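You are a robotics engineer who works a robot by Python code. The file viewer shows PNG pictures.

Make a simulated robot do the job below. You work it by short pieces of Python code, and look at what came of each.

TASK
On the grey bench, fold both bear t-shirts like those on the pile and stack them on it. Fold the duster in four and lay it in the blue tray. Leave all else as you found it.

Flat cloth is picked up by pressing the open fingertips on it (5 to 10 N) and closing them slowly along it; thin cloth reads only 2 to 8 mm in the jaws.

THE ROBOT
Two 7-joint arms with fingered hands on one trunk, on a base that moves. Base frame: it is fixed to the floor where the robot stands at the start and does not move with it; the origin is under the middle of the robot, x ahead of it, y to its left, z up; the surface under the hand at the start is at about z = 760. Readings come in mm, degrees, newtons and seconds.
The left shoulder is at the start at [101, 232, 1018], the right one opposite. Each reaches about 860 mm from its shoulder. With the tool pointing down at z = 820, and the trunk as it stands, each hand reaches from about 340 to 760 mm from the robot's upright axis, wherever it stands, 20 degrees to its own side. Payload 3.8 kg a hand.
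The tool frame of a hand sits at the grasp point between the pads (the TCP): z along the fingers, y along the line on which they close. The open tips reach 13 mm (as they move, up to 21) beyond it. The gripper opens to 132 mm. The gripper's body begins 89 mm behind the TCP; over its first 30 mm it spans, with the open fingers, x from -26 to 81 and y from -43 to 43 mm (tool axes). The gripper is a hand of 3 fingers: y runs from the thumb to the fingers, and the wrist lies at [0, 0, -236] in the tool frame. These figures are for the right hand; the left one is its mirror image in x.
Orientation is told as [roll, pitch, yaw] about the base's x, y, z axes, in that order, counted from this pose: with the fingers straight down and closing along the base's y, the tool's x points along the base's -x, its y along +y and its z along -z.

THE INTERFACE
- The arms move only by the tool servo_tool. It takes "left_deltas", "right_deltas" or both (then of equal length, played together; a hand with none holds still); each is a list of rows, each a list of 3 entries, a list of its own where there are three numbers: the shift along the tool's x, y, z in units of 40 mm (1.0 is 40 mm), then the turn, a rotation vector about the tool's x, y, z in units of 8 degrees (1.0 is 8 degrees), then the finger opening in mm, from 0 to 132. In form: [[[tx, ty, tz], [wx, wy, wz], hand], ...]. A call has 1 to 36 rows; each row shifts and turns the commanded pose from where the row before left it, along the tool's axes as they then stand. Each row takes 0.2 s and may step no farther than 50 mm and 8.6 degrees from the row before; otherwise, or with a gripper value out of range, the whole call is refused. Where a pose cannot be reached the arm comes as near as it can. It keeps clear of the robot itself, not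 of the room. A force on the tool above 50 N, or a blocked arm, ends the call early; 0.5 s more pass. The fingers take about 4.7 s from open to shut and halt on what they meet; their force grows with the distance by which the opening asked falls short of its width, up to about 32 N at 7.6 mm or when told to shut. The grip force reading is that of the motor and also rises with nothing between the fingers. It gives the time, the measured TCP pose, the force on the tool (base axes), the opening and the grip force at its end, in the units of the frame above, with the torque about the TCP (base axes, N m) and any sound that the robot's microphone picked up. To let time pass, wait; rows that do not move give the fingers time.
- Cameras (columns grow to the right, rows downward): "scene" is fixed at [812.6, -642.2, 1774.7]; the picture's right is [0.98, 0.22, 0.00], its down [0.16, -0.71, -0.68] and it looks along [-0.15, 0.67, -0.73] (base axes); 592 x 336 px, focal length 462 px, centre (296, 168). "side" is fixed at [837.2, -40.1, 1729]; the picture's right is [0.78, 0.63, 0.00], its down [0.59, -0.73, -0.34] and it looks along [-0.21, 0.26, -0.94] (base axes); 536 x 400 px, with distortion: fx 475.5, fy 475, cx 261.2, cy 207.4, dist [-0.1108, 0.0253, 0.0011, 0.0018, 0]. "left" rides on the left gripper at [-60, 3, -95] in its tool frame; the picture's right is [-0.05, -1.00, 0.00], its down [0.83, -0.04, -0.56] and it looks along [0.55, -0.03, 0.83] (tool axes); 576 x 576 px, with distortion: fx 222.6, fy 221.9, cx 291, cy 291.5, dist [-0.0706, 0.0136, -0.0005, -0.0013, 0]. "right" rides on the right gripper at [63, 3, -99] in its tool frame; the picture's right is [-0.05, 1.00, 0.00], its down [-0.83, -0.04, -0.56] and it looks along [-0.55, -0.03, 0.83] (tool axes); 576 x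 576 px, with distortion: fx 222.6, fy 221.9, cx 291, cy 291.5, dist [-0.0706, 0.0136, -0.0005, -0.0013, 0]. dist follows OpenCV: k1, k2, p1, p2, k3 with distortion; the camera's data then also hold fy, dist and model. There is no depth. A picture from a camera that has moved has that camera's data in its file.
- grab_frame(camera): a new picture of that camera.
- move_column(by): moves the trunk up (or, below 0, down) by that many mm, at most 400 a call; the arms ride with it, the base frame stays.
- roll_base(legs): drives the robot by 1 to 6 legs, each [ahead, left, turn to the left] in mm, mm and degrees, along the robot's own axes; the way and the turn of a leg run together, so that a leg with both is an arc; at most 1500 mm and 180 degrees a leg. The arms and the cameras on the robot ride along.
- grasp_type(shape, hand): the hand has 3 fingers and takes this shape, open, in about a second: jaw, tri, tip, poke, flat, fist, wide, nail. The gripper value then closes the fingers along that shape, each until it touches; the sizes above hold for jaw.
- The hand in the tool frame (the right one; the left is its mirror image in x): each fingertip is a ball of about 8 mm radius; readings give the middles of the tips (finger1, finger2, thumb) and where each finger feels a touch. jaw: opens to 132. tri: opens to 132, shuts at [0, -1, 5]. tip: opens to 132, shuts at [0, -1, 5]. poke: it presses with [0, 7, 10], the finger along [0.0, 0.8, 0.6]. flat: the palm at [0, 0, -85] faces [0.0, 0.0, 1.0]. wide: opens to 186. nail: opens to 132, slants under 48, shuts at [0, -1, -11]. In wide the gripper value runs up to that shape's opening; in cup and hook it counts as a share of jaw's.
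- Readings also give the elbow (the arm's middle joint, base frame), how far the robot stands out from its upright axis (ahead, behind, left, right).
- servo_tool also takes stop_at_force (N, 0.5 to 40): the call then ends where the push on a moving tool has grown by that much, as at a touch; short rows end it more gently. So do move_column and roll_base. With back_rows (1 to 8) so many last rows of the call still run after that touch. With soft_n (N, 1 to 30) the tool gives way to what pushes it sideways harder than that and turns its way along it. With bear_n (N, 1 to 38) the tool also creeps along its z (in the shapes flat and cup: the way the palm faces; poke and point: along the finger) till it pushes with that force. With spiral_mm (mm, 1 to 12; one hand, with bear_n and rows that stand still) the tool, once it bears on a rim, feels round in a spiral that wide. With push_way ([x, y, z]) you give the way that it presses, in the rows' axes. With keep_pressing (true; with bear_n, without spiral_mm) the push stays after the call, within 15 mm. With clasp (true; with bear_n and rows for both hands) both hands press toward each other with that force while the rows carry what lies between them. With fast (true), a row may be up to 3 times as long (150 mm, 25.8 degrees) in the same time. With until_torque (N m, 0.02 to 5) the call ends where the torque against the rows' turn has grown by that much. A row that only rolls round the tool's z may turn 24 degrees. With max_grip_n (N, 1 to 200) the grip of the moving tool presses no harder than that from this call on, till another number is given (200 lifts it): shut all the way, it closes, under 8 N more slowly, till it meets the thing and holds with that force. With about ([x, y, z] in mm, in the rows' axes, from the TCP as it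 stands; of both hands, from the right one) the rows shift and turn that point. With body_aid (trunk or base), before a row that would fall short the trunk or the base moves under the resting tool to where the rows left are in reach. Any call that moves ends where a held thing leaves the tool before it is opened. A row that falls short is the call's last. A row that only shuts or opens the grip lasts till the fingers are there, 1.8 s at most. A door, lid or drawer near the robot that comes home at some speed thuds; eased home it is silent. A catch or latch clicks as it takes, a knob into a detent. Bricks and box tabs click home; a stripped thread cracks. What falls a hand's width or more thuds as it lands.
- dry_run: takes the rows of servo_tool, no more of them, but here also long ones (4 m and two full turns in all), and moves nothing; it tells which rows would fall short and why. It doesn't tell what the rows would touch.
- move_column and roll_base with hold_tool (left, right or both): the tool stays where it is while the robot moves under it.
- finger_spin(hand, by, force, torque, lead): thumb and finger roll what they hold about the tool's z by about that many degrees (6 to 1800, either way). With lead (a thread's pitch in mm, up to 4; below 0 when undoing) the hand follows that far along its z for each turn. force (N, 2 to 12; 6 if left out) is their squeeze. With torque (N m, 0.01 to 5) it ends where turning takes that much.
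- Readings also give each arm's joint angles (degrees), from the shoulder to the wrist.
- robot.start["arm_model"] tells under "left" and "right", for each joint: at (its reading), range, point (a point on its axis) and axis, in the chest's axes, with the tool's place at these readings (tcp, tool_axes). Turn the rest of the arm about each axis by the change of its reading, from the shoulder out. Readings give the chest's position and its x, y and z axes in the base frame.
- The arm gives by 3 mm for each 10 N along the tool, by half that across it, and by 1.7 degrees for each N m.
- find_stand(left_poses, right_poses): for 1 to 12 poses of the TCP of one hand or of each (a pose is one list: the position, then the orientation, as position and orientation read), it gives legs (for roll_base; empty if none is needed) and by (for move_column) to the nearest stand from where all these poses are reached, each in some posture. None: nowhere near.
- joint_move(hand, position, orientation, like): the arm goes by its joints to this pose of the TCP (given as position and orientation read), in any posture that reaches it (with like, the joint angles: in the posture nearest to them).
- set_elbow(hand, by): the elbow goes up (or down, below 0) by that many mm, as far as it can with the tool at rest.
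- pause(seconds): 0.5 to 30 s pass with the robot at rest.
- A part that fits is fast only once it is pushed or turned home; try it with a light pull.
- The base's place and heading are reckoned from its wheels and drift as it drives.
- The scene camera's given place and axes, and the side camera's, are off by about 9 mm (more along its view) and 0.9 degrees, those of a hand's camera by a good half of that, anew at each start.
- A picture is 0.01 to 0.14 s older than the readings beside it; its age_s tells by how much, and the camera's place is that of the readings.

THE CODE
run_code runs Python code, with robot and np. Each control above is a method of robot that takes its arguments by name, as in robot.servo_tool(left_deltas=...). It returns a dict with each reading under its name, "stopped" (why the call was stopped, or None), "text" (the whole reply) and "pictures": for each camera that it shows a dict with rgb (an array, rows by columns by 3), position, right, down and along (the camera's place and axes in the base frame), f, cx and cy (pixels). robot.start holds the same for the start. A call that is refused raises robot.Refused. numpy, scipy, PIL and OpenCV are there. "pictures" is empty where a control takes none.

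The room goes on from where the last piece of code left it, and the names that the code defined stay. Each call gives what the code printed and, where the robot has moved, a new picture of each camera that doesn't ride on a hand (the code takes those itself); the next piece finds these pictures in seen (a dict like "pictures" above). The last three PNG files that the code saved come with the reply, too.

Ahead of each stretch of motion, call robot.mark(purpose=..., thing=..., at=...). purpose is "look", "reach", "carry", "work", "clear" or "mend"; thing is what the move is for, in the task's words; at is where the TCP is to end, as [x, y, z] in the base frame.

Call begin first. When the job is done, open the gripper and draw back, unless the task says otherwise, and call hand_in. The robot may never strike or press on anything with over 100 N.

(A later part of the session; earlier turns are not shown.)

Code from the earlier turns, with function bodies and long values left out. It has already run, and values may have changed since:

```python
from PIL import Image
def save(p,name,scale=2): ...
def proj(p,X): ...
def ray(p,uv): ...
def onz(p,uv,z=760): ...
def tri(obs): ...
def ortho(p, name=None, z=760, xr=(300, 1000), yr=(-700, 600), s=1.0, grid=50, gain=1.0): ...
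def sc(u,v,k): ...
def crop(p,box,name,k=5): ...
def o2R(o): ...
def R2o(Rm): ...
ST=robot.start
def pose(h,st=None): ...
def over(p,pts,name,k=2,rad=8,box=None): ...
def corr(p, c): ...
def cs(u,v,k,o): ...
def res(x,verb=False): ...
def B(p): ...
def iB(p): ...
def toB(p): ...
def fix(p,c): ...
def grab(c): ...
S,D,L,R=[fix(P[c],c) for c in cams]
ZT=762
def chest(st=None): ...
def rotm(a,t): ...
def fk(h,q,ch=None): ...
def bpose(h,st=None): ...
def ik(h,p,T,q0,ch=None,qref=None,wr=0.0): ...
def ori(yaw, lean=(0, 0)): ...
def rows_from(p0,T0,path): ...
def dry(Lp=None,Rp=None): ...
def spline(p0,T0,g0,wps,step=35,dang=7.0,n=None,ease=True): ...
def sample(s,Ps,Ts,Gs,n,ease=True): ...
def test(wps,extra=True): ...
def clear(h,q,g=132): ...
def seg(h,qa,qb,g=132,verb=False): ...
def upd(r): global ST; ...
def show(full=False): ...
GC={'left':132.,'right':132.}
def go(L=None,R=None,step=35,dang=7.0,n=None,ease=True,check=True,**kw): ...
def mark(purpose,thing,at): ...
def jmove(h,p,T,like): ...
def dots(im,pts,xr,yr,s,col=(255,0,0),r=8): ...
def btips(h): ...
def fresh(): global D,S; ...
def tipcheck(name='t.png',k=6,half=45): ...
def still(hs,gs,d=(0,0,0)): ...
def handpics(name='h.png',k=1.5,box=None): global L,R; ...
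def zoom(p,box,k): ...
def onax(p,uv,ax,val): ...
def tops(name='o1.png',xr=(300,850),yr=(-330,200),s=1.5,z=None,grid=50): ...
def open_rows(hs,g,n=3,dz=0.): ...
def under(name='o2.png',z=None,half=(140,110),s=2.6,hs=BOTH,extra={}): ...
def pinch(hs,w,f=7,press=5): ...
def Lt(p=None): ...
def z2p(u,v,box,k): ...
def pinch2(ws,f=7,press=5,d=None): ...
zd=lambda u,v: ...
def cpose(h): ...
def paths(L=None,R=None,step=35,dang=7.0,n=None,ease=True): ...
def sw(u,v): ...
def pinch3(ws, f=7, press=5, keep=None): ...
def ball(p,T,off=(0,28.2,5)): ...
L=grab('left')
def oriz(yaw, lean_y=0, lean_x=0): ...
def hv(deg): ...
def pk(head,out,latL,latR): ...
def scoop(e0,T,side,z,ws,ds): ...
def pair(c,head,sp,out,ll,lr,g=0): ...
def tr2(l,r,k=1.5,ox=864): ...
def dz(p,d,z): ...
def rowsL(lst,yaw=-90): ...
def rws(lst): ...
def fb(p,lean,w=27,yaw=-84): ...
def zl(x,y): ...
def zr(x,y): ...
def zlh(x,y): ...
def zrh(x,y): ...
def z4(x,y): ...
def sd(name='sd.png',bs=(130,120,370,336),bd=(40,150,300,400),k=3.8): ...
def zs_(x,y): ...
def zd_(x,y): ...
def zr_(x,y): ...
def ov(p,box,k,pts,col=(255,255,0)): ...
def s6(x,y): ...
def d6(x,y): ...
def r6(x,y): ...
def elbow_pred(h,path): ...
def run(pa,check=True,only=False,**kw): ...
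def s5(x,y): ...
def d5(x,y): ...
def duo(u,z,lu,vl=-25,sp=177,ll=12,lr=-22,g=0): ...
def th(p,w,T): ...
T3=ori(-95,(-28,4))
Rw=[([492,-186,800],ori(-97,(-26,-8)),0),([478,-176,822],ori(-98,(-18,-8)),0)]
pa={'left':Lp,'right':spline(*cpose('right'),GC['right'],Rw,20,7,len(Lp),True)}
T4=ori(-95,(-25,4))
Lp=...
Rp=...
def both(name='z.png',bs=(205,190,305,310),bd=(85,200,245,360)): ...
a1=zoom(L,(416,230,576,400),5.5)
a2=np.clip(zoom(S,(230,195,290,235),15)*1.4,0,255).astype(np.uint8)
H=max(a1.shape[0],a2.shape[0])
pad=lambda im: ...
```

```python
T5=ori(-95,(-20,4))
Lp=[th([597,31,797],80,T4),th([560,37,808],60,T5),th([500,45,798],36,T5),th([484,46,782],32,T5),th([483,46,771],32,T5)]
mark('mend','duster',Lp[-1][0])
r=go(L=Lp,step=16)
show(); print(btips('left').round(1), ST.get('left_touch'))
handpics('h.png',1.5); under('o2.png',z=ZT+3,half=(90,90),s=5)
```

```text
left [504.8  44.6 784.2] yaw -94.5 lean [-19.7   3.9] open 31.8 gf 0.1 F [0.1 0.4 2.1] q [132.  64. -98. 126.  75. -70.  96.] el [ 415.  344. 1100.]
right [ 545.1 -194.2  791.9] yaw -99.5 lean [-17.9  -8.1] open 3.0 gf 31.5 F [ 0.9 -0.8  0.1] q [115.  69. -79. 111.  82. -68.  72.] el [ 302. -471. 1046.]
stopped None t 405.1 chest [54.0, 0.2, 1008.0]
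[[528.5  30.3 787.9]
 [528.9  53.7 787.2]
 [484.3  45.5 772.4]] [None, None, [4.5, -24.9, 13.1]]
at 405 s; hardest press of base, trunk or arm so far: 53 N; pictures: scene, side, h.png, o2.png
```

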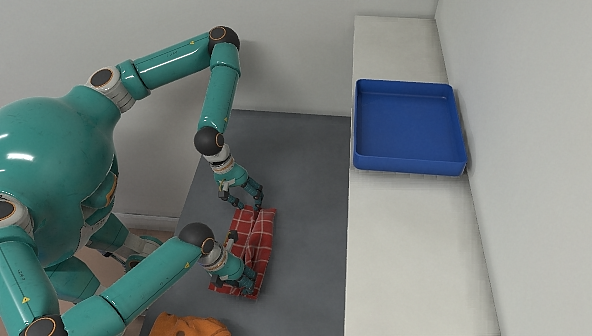

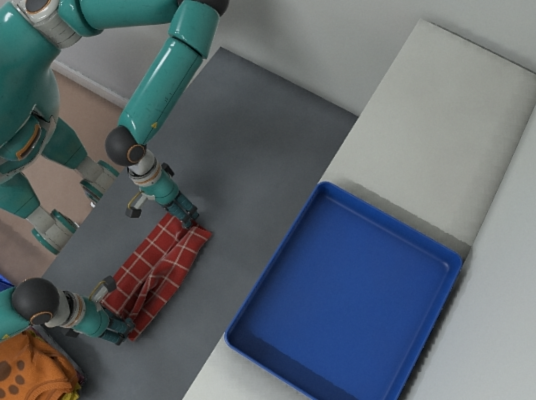

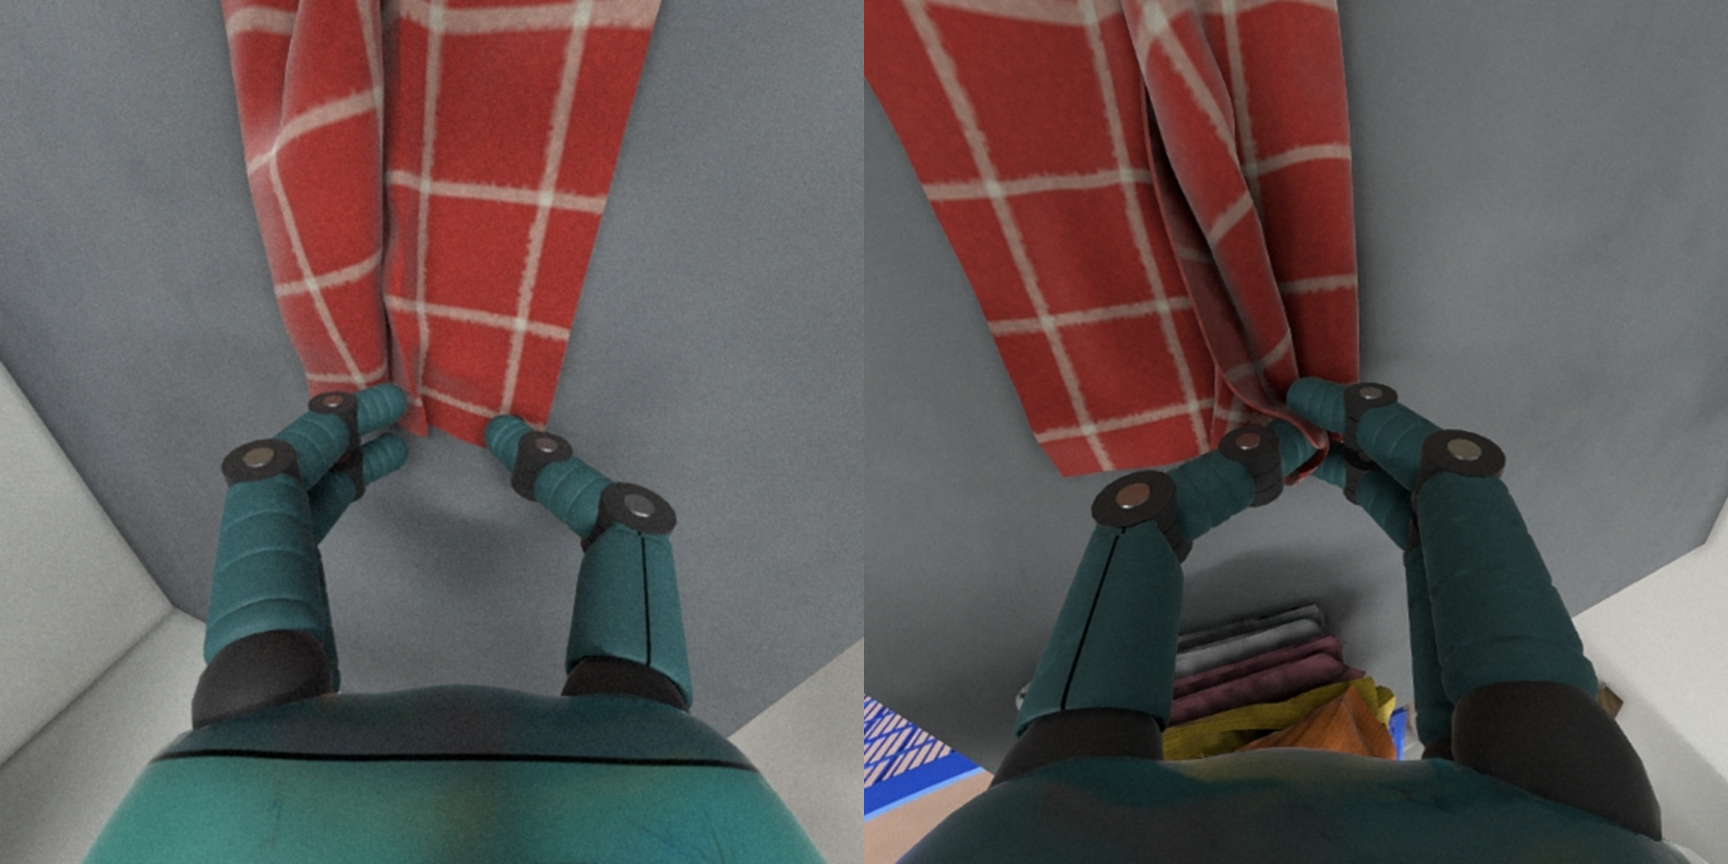

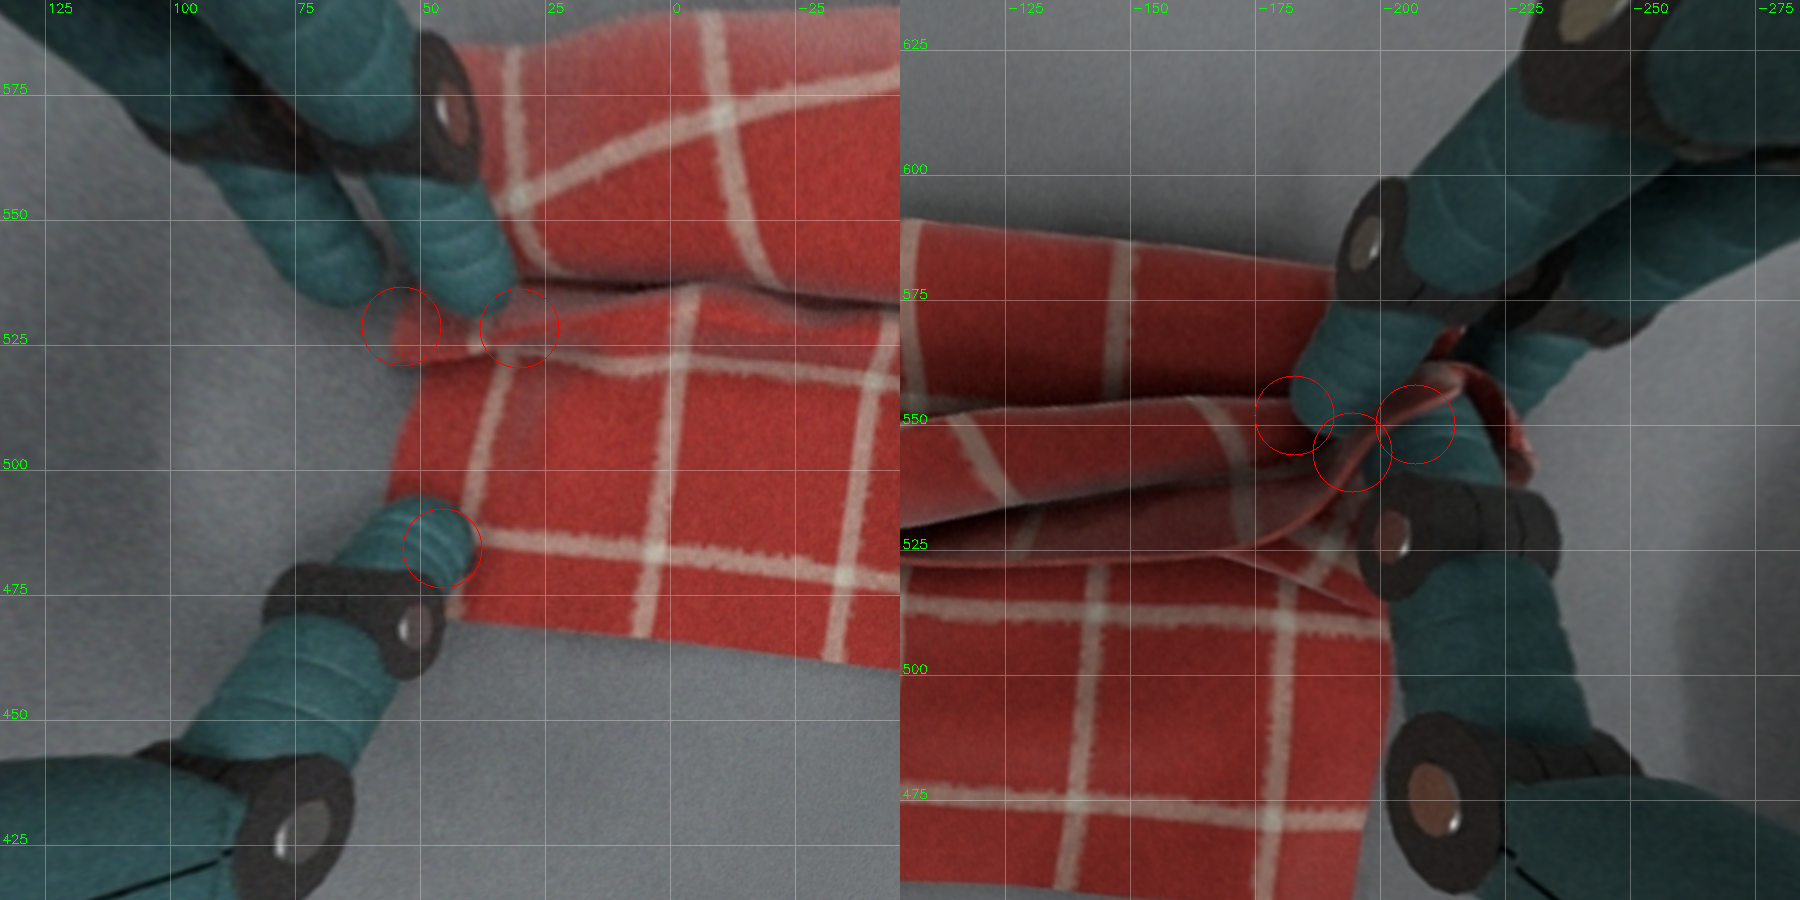

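```python
Lp=[th([482.5,46,769.8],32,T5)]*3
Rp=[([590,-200,830],ori(-97,(-15,-12)),0),([660,-210,825],ori(-95,(-12,-14)),0),([716,-216,796],ori(-95,(-10,-14)),0)]
mark('mend','duster',Rp[-1][0])
r=go(L=Lp,R=Rp,step=20)
show(); print(btips('left').round(1), ST.get('left_touch'))
handpics('h.png',1.5); fresh(); both(bs=(205,190,335,310),bd=(85,200,245,380)); tops('o1.png',xr=(400,800),yr=(-280,150),s=2.2)
```

```text
left [505.1  44.3 784.5] yaw -95.0 lean [-20.1   4.1] open 31.8 gf 0.0 F [0.9 1.5 6.8] q [132.  64. -98. 126.  75. -70.  96.] el [ 415.  345. 1099.]
right [ 716.1 -215.2  795.4] yaw -96.1 lean [ -9.8 -13.7] open 2.8 gf 32.3 F [ 0.2 -0.1  0. ] q [118.  40. -74.  39. 100. -78.  22.] el [ 384. -334. 1016.]
stopped None t 408.0 chest [54.0, 0.2, 1007.3]
[[528.6  29.8 788.4]
 [530.   54.1 786.8]
 [482.9  46.2 771.4]] [None, None, [4.5, -24.9, 13.1]]
at 408 s; hardest press of base, trunk or arm so far: 53 N; pictures: scene, side, h.png, z.png, o1.png
```

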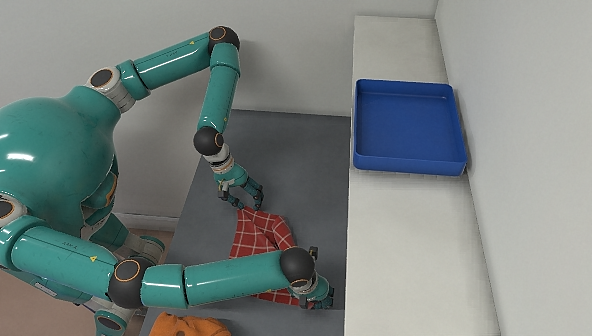

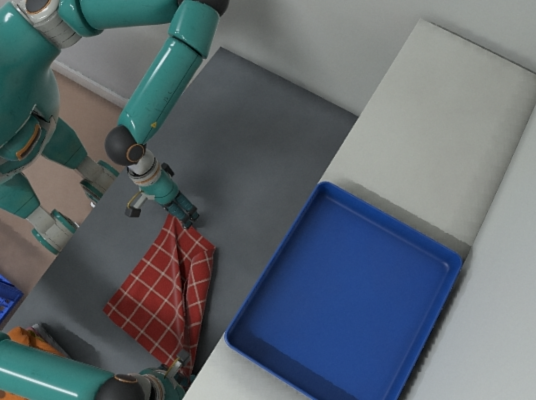

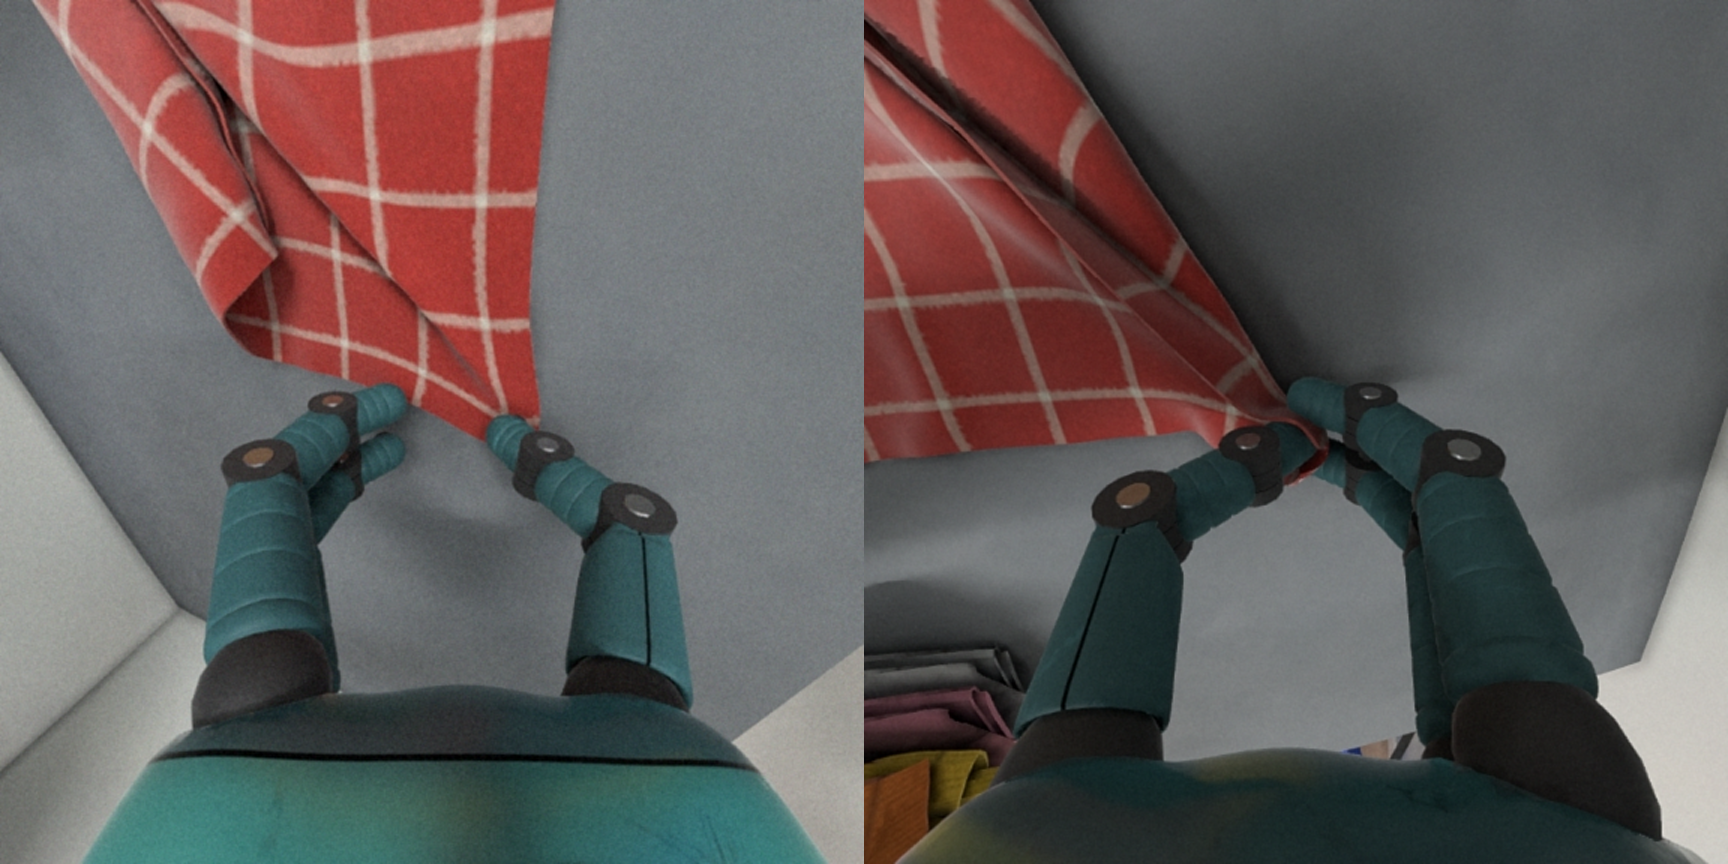

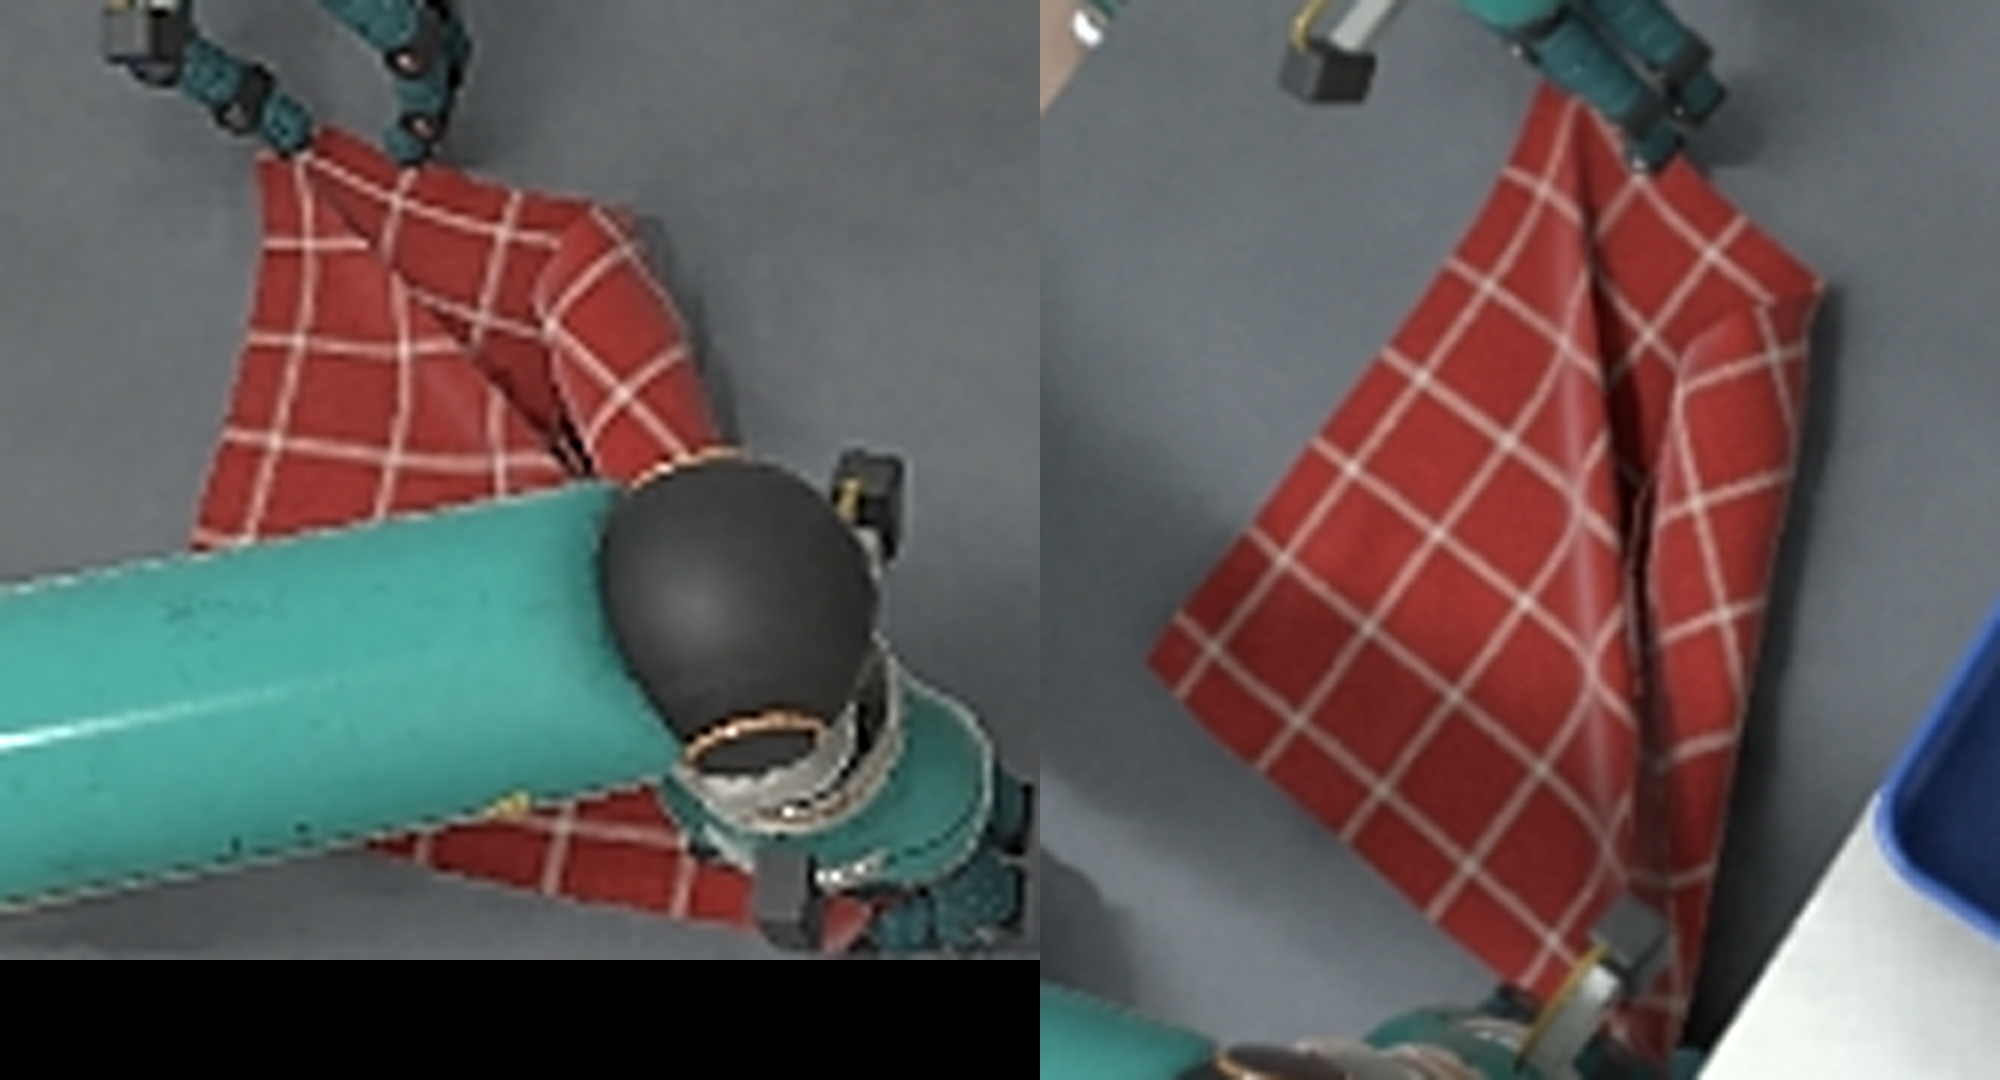

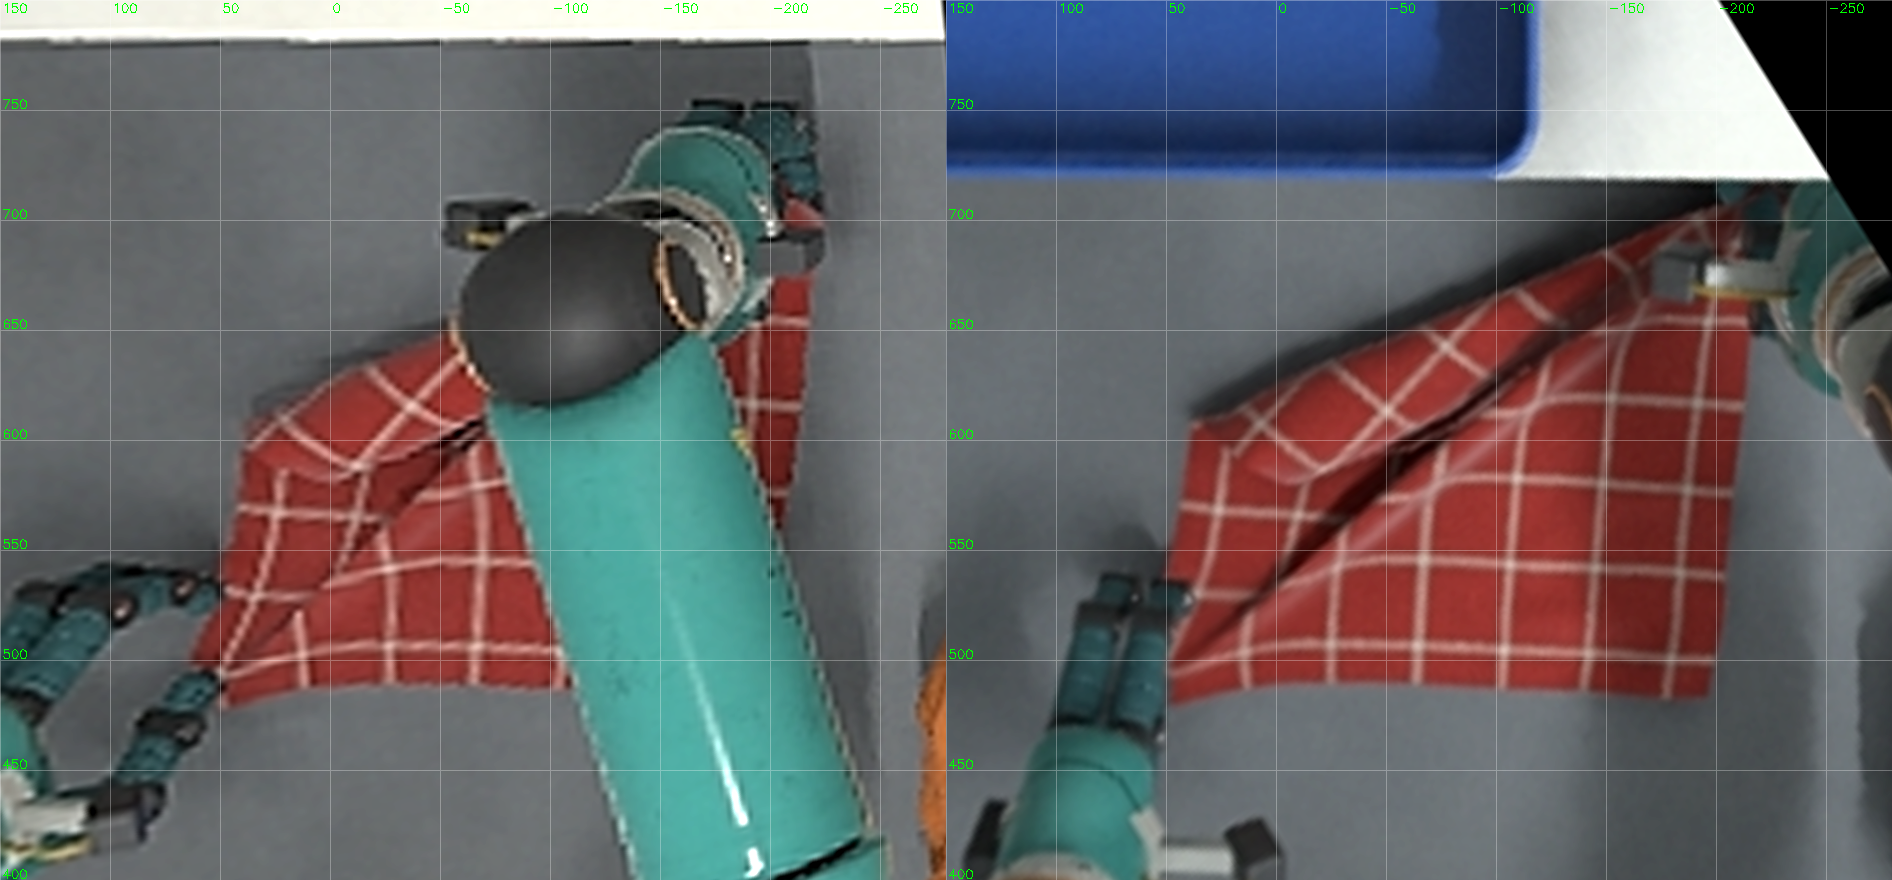

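```python
TLp=ori(-103,(-5,1)); TRp=ori(-94,(-5,0))
Rp=[([719,-217,798],ori(-95,(-10,-14)),14),([724,-218,815],ori(-95,(-10,-12)),28),([700,-212,850],ori(-95,(-9,-9)),32),([590,-195,845],ori(-94,(-7,-4)),32),th([482,-179,800],32,TRp),th([480,-178,780],32,TRp)]
hold=(cpose('left')[0],cpose('left')[1],32)
Lp=[hold,hold,hold,th([481,45,786],32,ori(-97,(-15,3))),th([474,41,788],32,TLp),th([472,39,780],32,TLp)]
mark('reach','duster',Rp[-1][0])
r=go(L=Lp,R=Rp,step=22)
show(); print(btips('left').round(1),btips('right').round(1))
handpics('h.png',1.5); under('o2.png',z=ZT+2,half=(70,70),s=6.4); fresh(); tops('o1.png',xr=(400,800),yr=(-280,150),s=2.2)
```

```text
left [495.7  34.  786. ] yaw -102.9 lean [-5.1  1. ] open 31.3 gf 0.1 F [0.  0.1 0.5] q [132.  60. -96. 113.  95. -72.  74.] el [ 424.  322. 1100.]
right [ 504.3 -180.2  786.1] yaw -93.9 lean [-4.9 -0.1] open 32.6 gf 0.1 F [ 0.9 -0.8 -0.1] q [120.  62. -82. 107.  92. -81.  69.] el [ 331. -435. 1055.]
stopped None t 411.6 chest [54.0, -0.1, 1008.4]
[[517.2  16.6 782.7]
 [521.5  40.5 782.5]
 [471.4  39.7 779.2]] [[ 529.2 -169.7  783.4]
 [ 527.6 -193.5  783.9]
 [ 479.2 -178.1  779.8]]
at 412 s; hardest press of base, trunk or arm so far: 53 N; pictures: scene, side, h.png, o2.png, o1.png
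```

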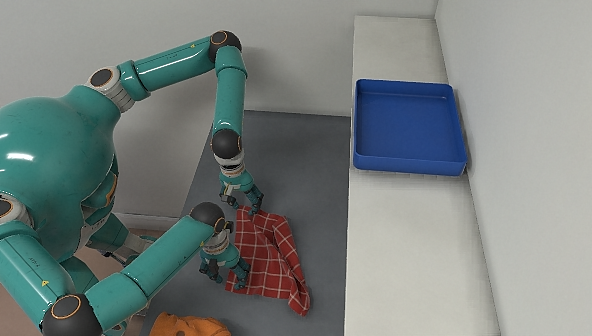

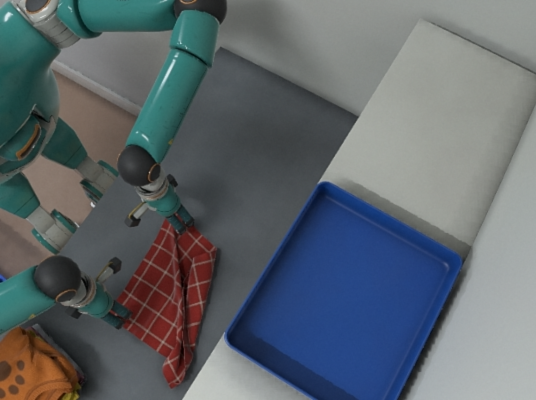

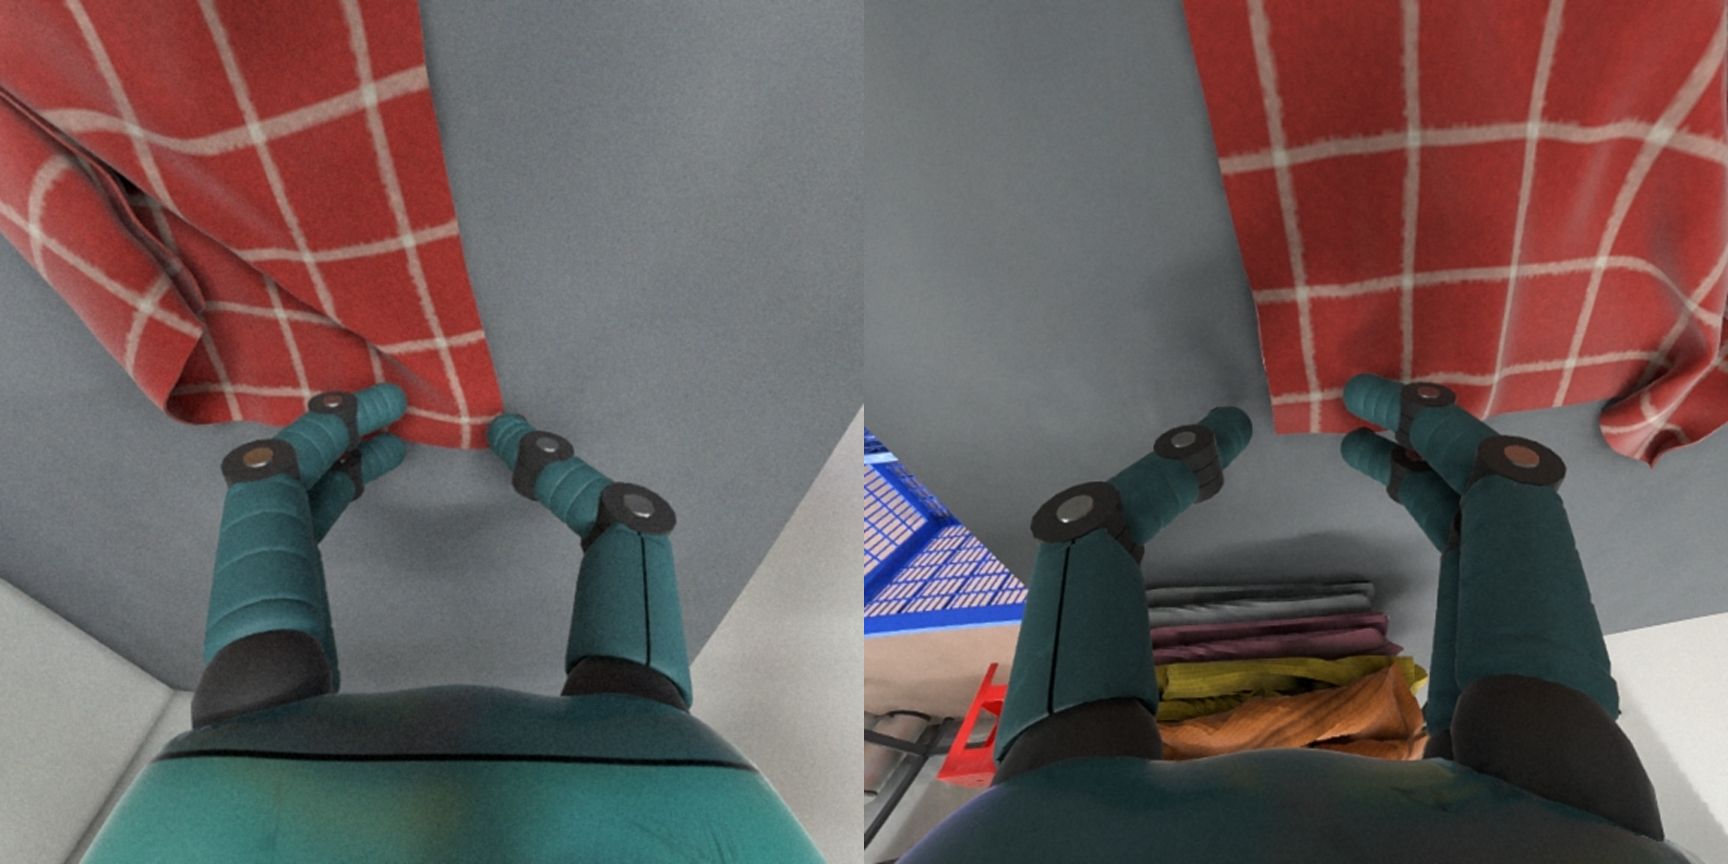

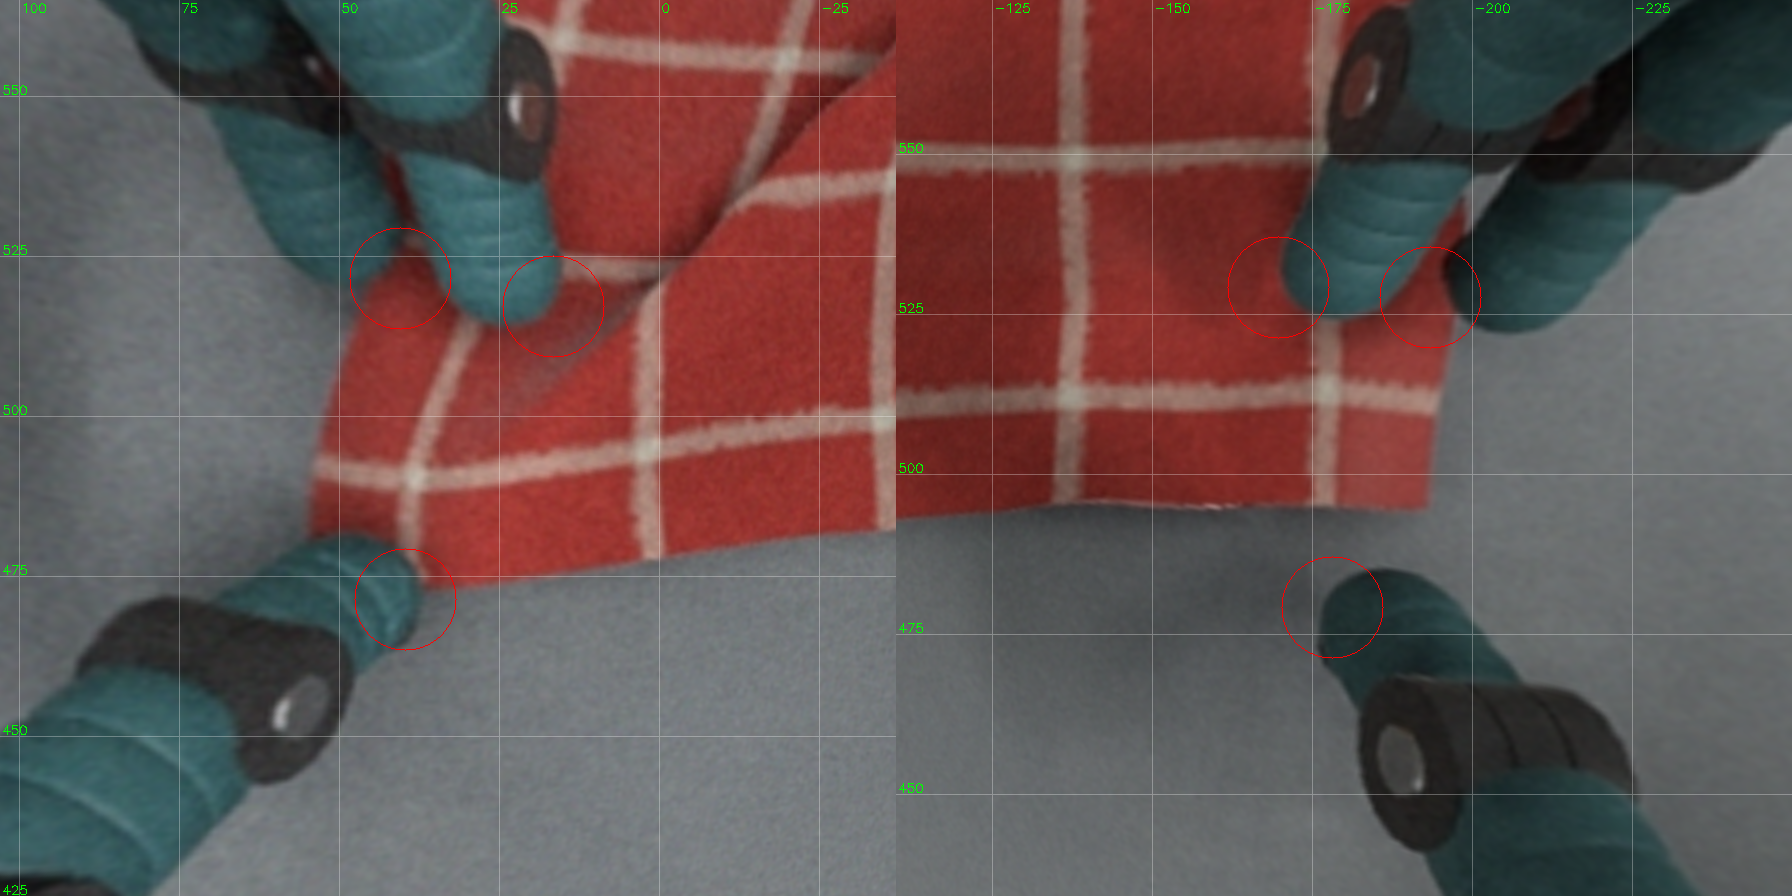

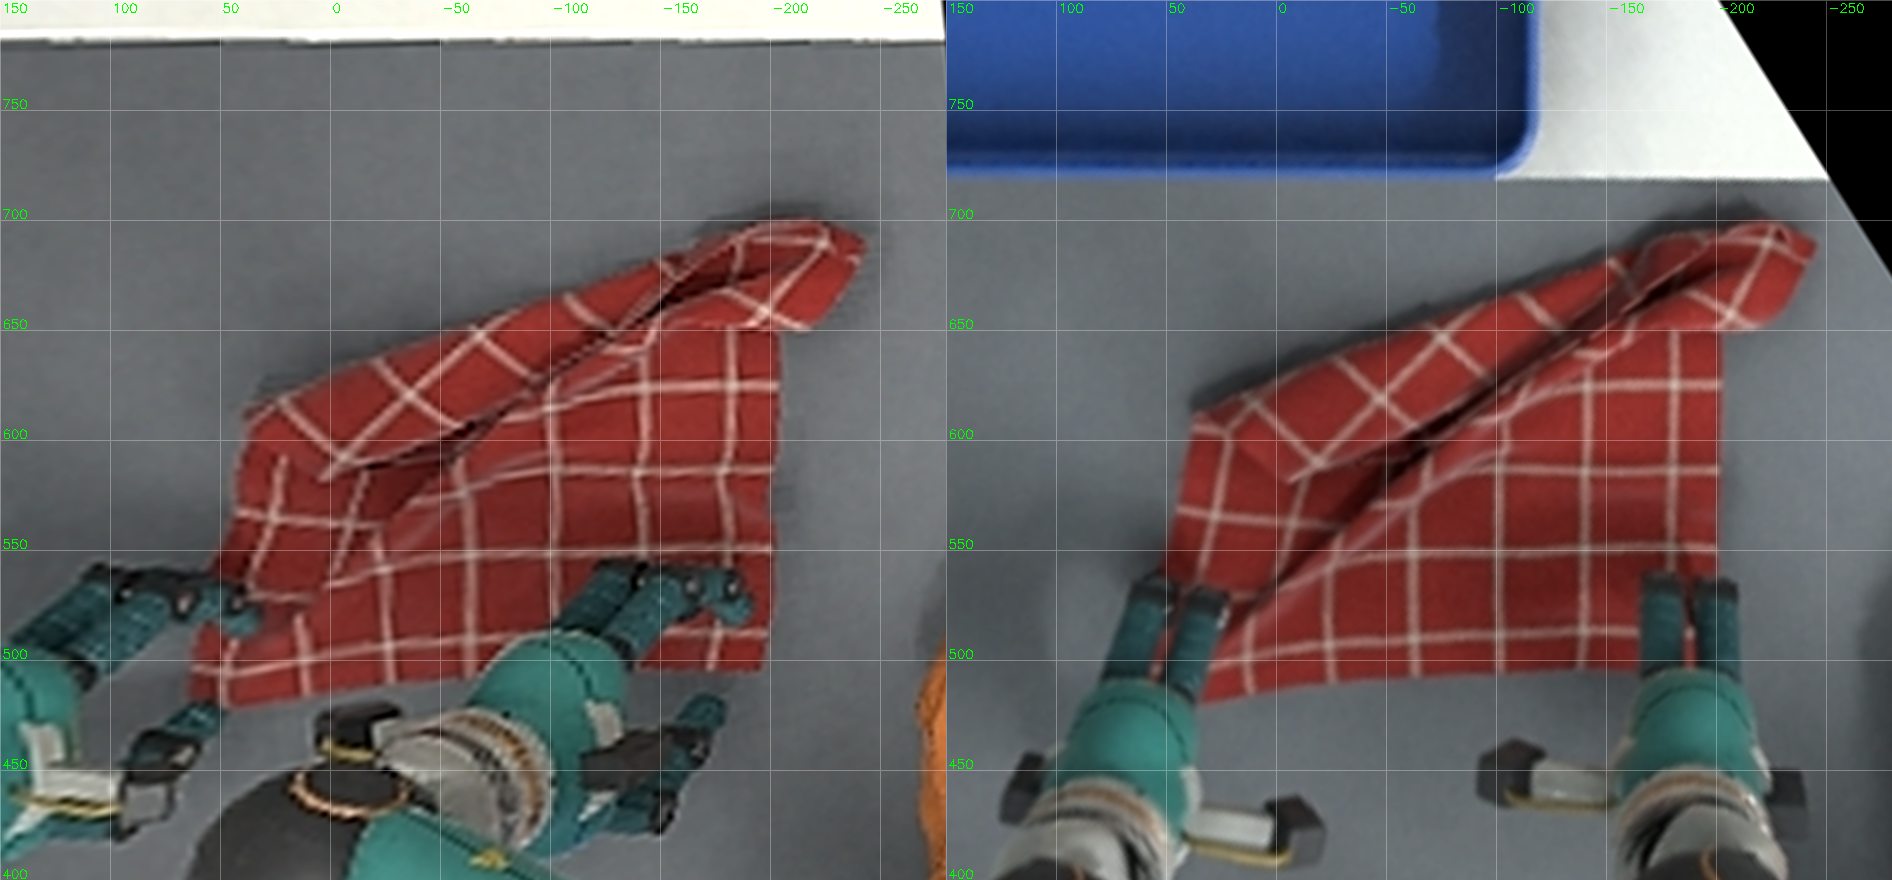

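```python
TLp=ori(-101,(-4.5,0.5)); TRp=ori(-92,(-4.5,0))
mark('reach','duster',th([491,-176,772],32,TRp)[0])
r=go(L=[th([470,37.5,773],32,TLp)],R=[th([491.5,-176,773],32,TRp)],step=8)
r=pinch3({'left':32,'right':32},f=7,press=3,keep={'left':-hv(-11),'right':-hv(-2)})
show(); print(btips('left').round(1),btips('right').round(1))
handpics('h.png',3,box=(150,170,450,400))
```

```text
left [483.1  33.3 774.8] yaw -101.0 lean [-4.9  1. ] open 4.0 gf 32.0 F [ 4.  -2.3  9.7] q [130.  60. -96. 116.  94. -72.  79.] el [ 426.  322. 1094.]
right [ 506.1 -176.4  772.1] yaw -92.3 lean [-5.2 -0.3] open 7.6 gf 32.2 F [ 5.9 -1.5  7.4] q [118.  61. -83. 107.  90. -80.  68.] el [ 334. -432. 1046.]
stopped None t 415.2 chest [53.8, -0.1, 1008.4]
[[485.6  20.1 772.8]
 [486.   45.  773.6]
 [483.6  32.7 777.2]] [[ 512.8 -164.1  770.5]
 [ 511.4 -188.7  769.5]
 [ 503.6 -176.5  773. ]]
at 415 s; hardest press of base, trunk or arm so far: 53 N; pictures: scene, side, h.png
```

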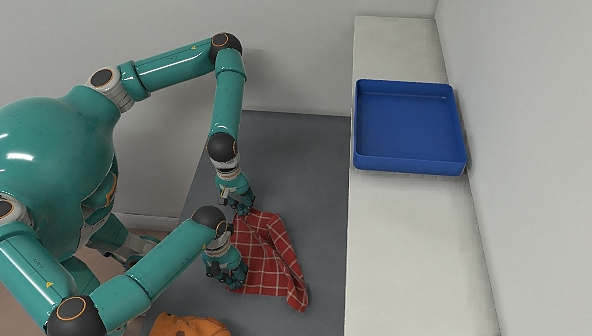

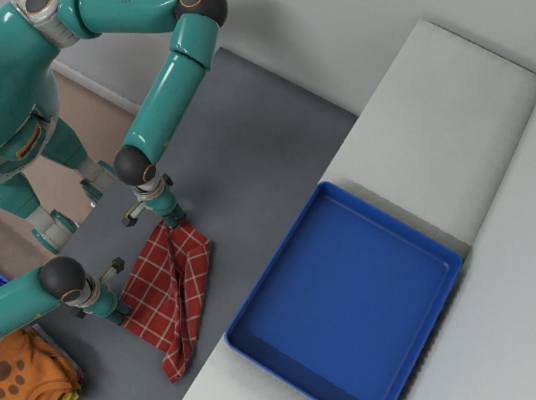

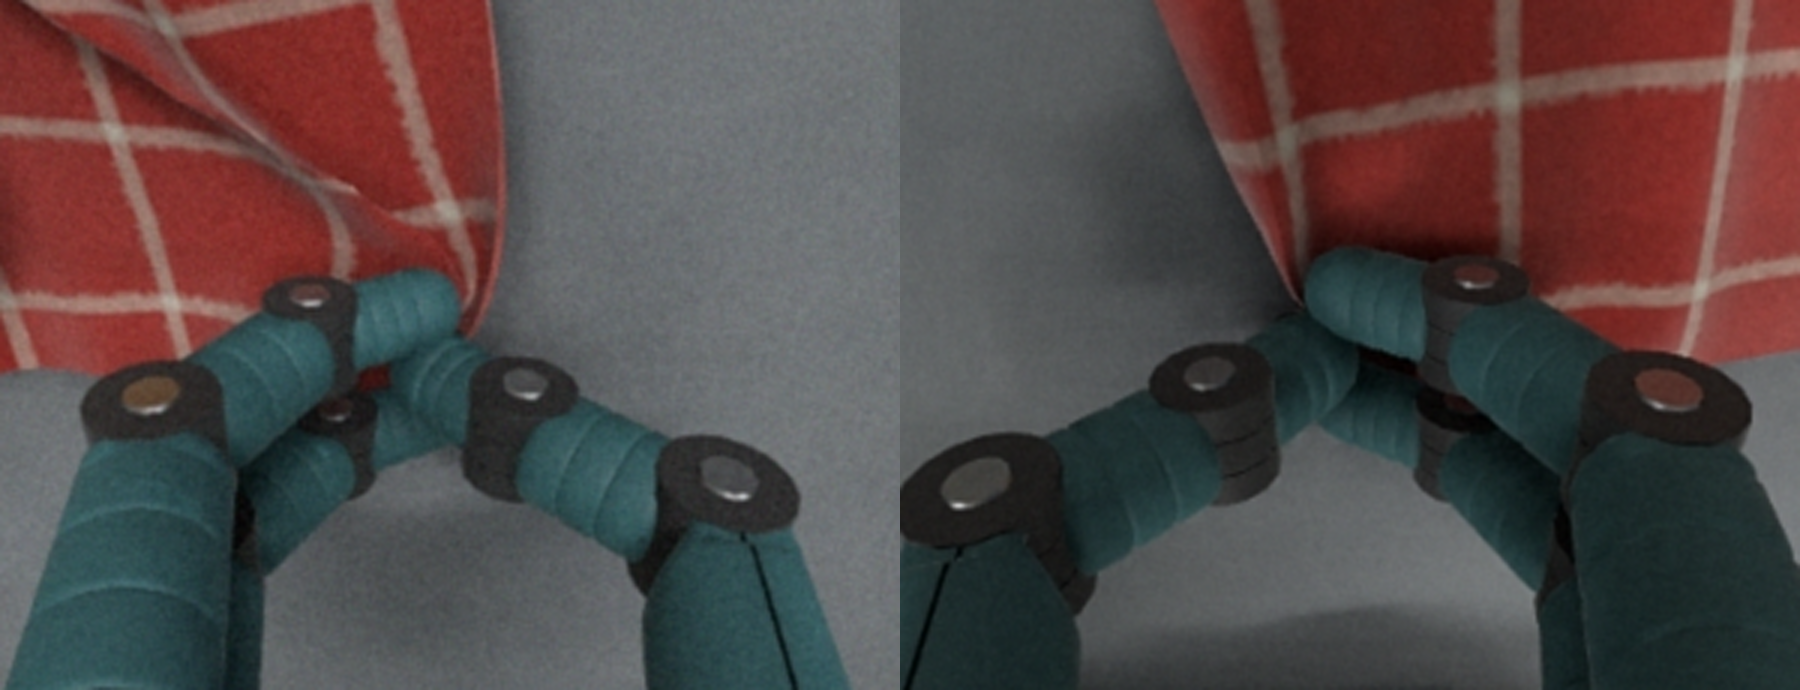

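```python
mark('carry','duster',[520,-176,815])
r=go(L=[([484,33,785],ori(-100,(-6,2)),0),([500,33,815],ori(-96,(-8,5)),0)],R=[([506,-176,783],ori(-92,(-6,-1)),0),([512,-178,815],ori(-91,(-8,-5)),0)],step=12)
show(); handpics('h.png',1.5)
```

```text
left [494.2  33.6 806. ] yaw -96.6 lean [-6.8  3.6] open 0.0 gf 32.2 F [-0.2  0.2  0.5] q [132.  63. -94. 116.  95. -72.  81.] el [ 417.  337. 1106.]
right [ 509.6 -177.6  804.8] yaw -91.3 lean [-7.1 -3.9] open 0.0 gf 16.6 F [ 0.9 -0.8 -0.2] q [120.  64. -79. 108.  92. -79.  65.] el [ 322. -446. 1057.]
stopped stopped in row 5 (right hand): the held thing left the tool; the commanded pose is now the measured one t 416.5 chest [53.8, -0.2, 1008.4]
at 416 s; hardest press of base, trunk or arm so far: 53 N; pictures: scene, side, h.png
```

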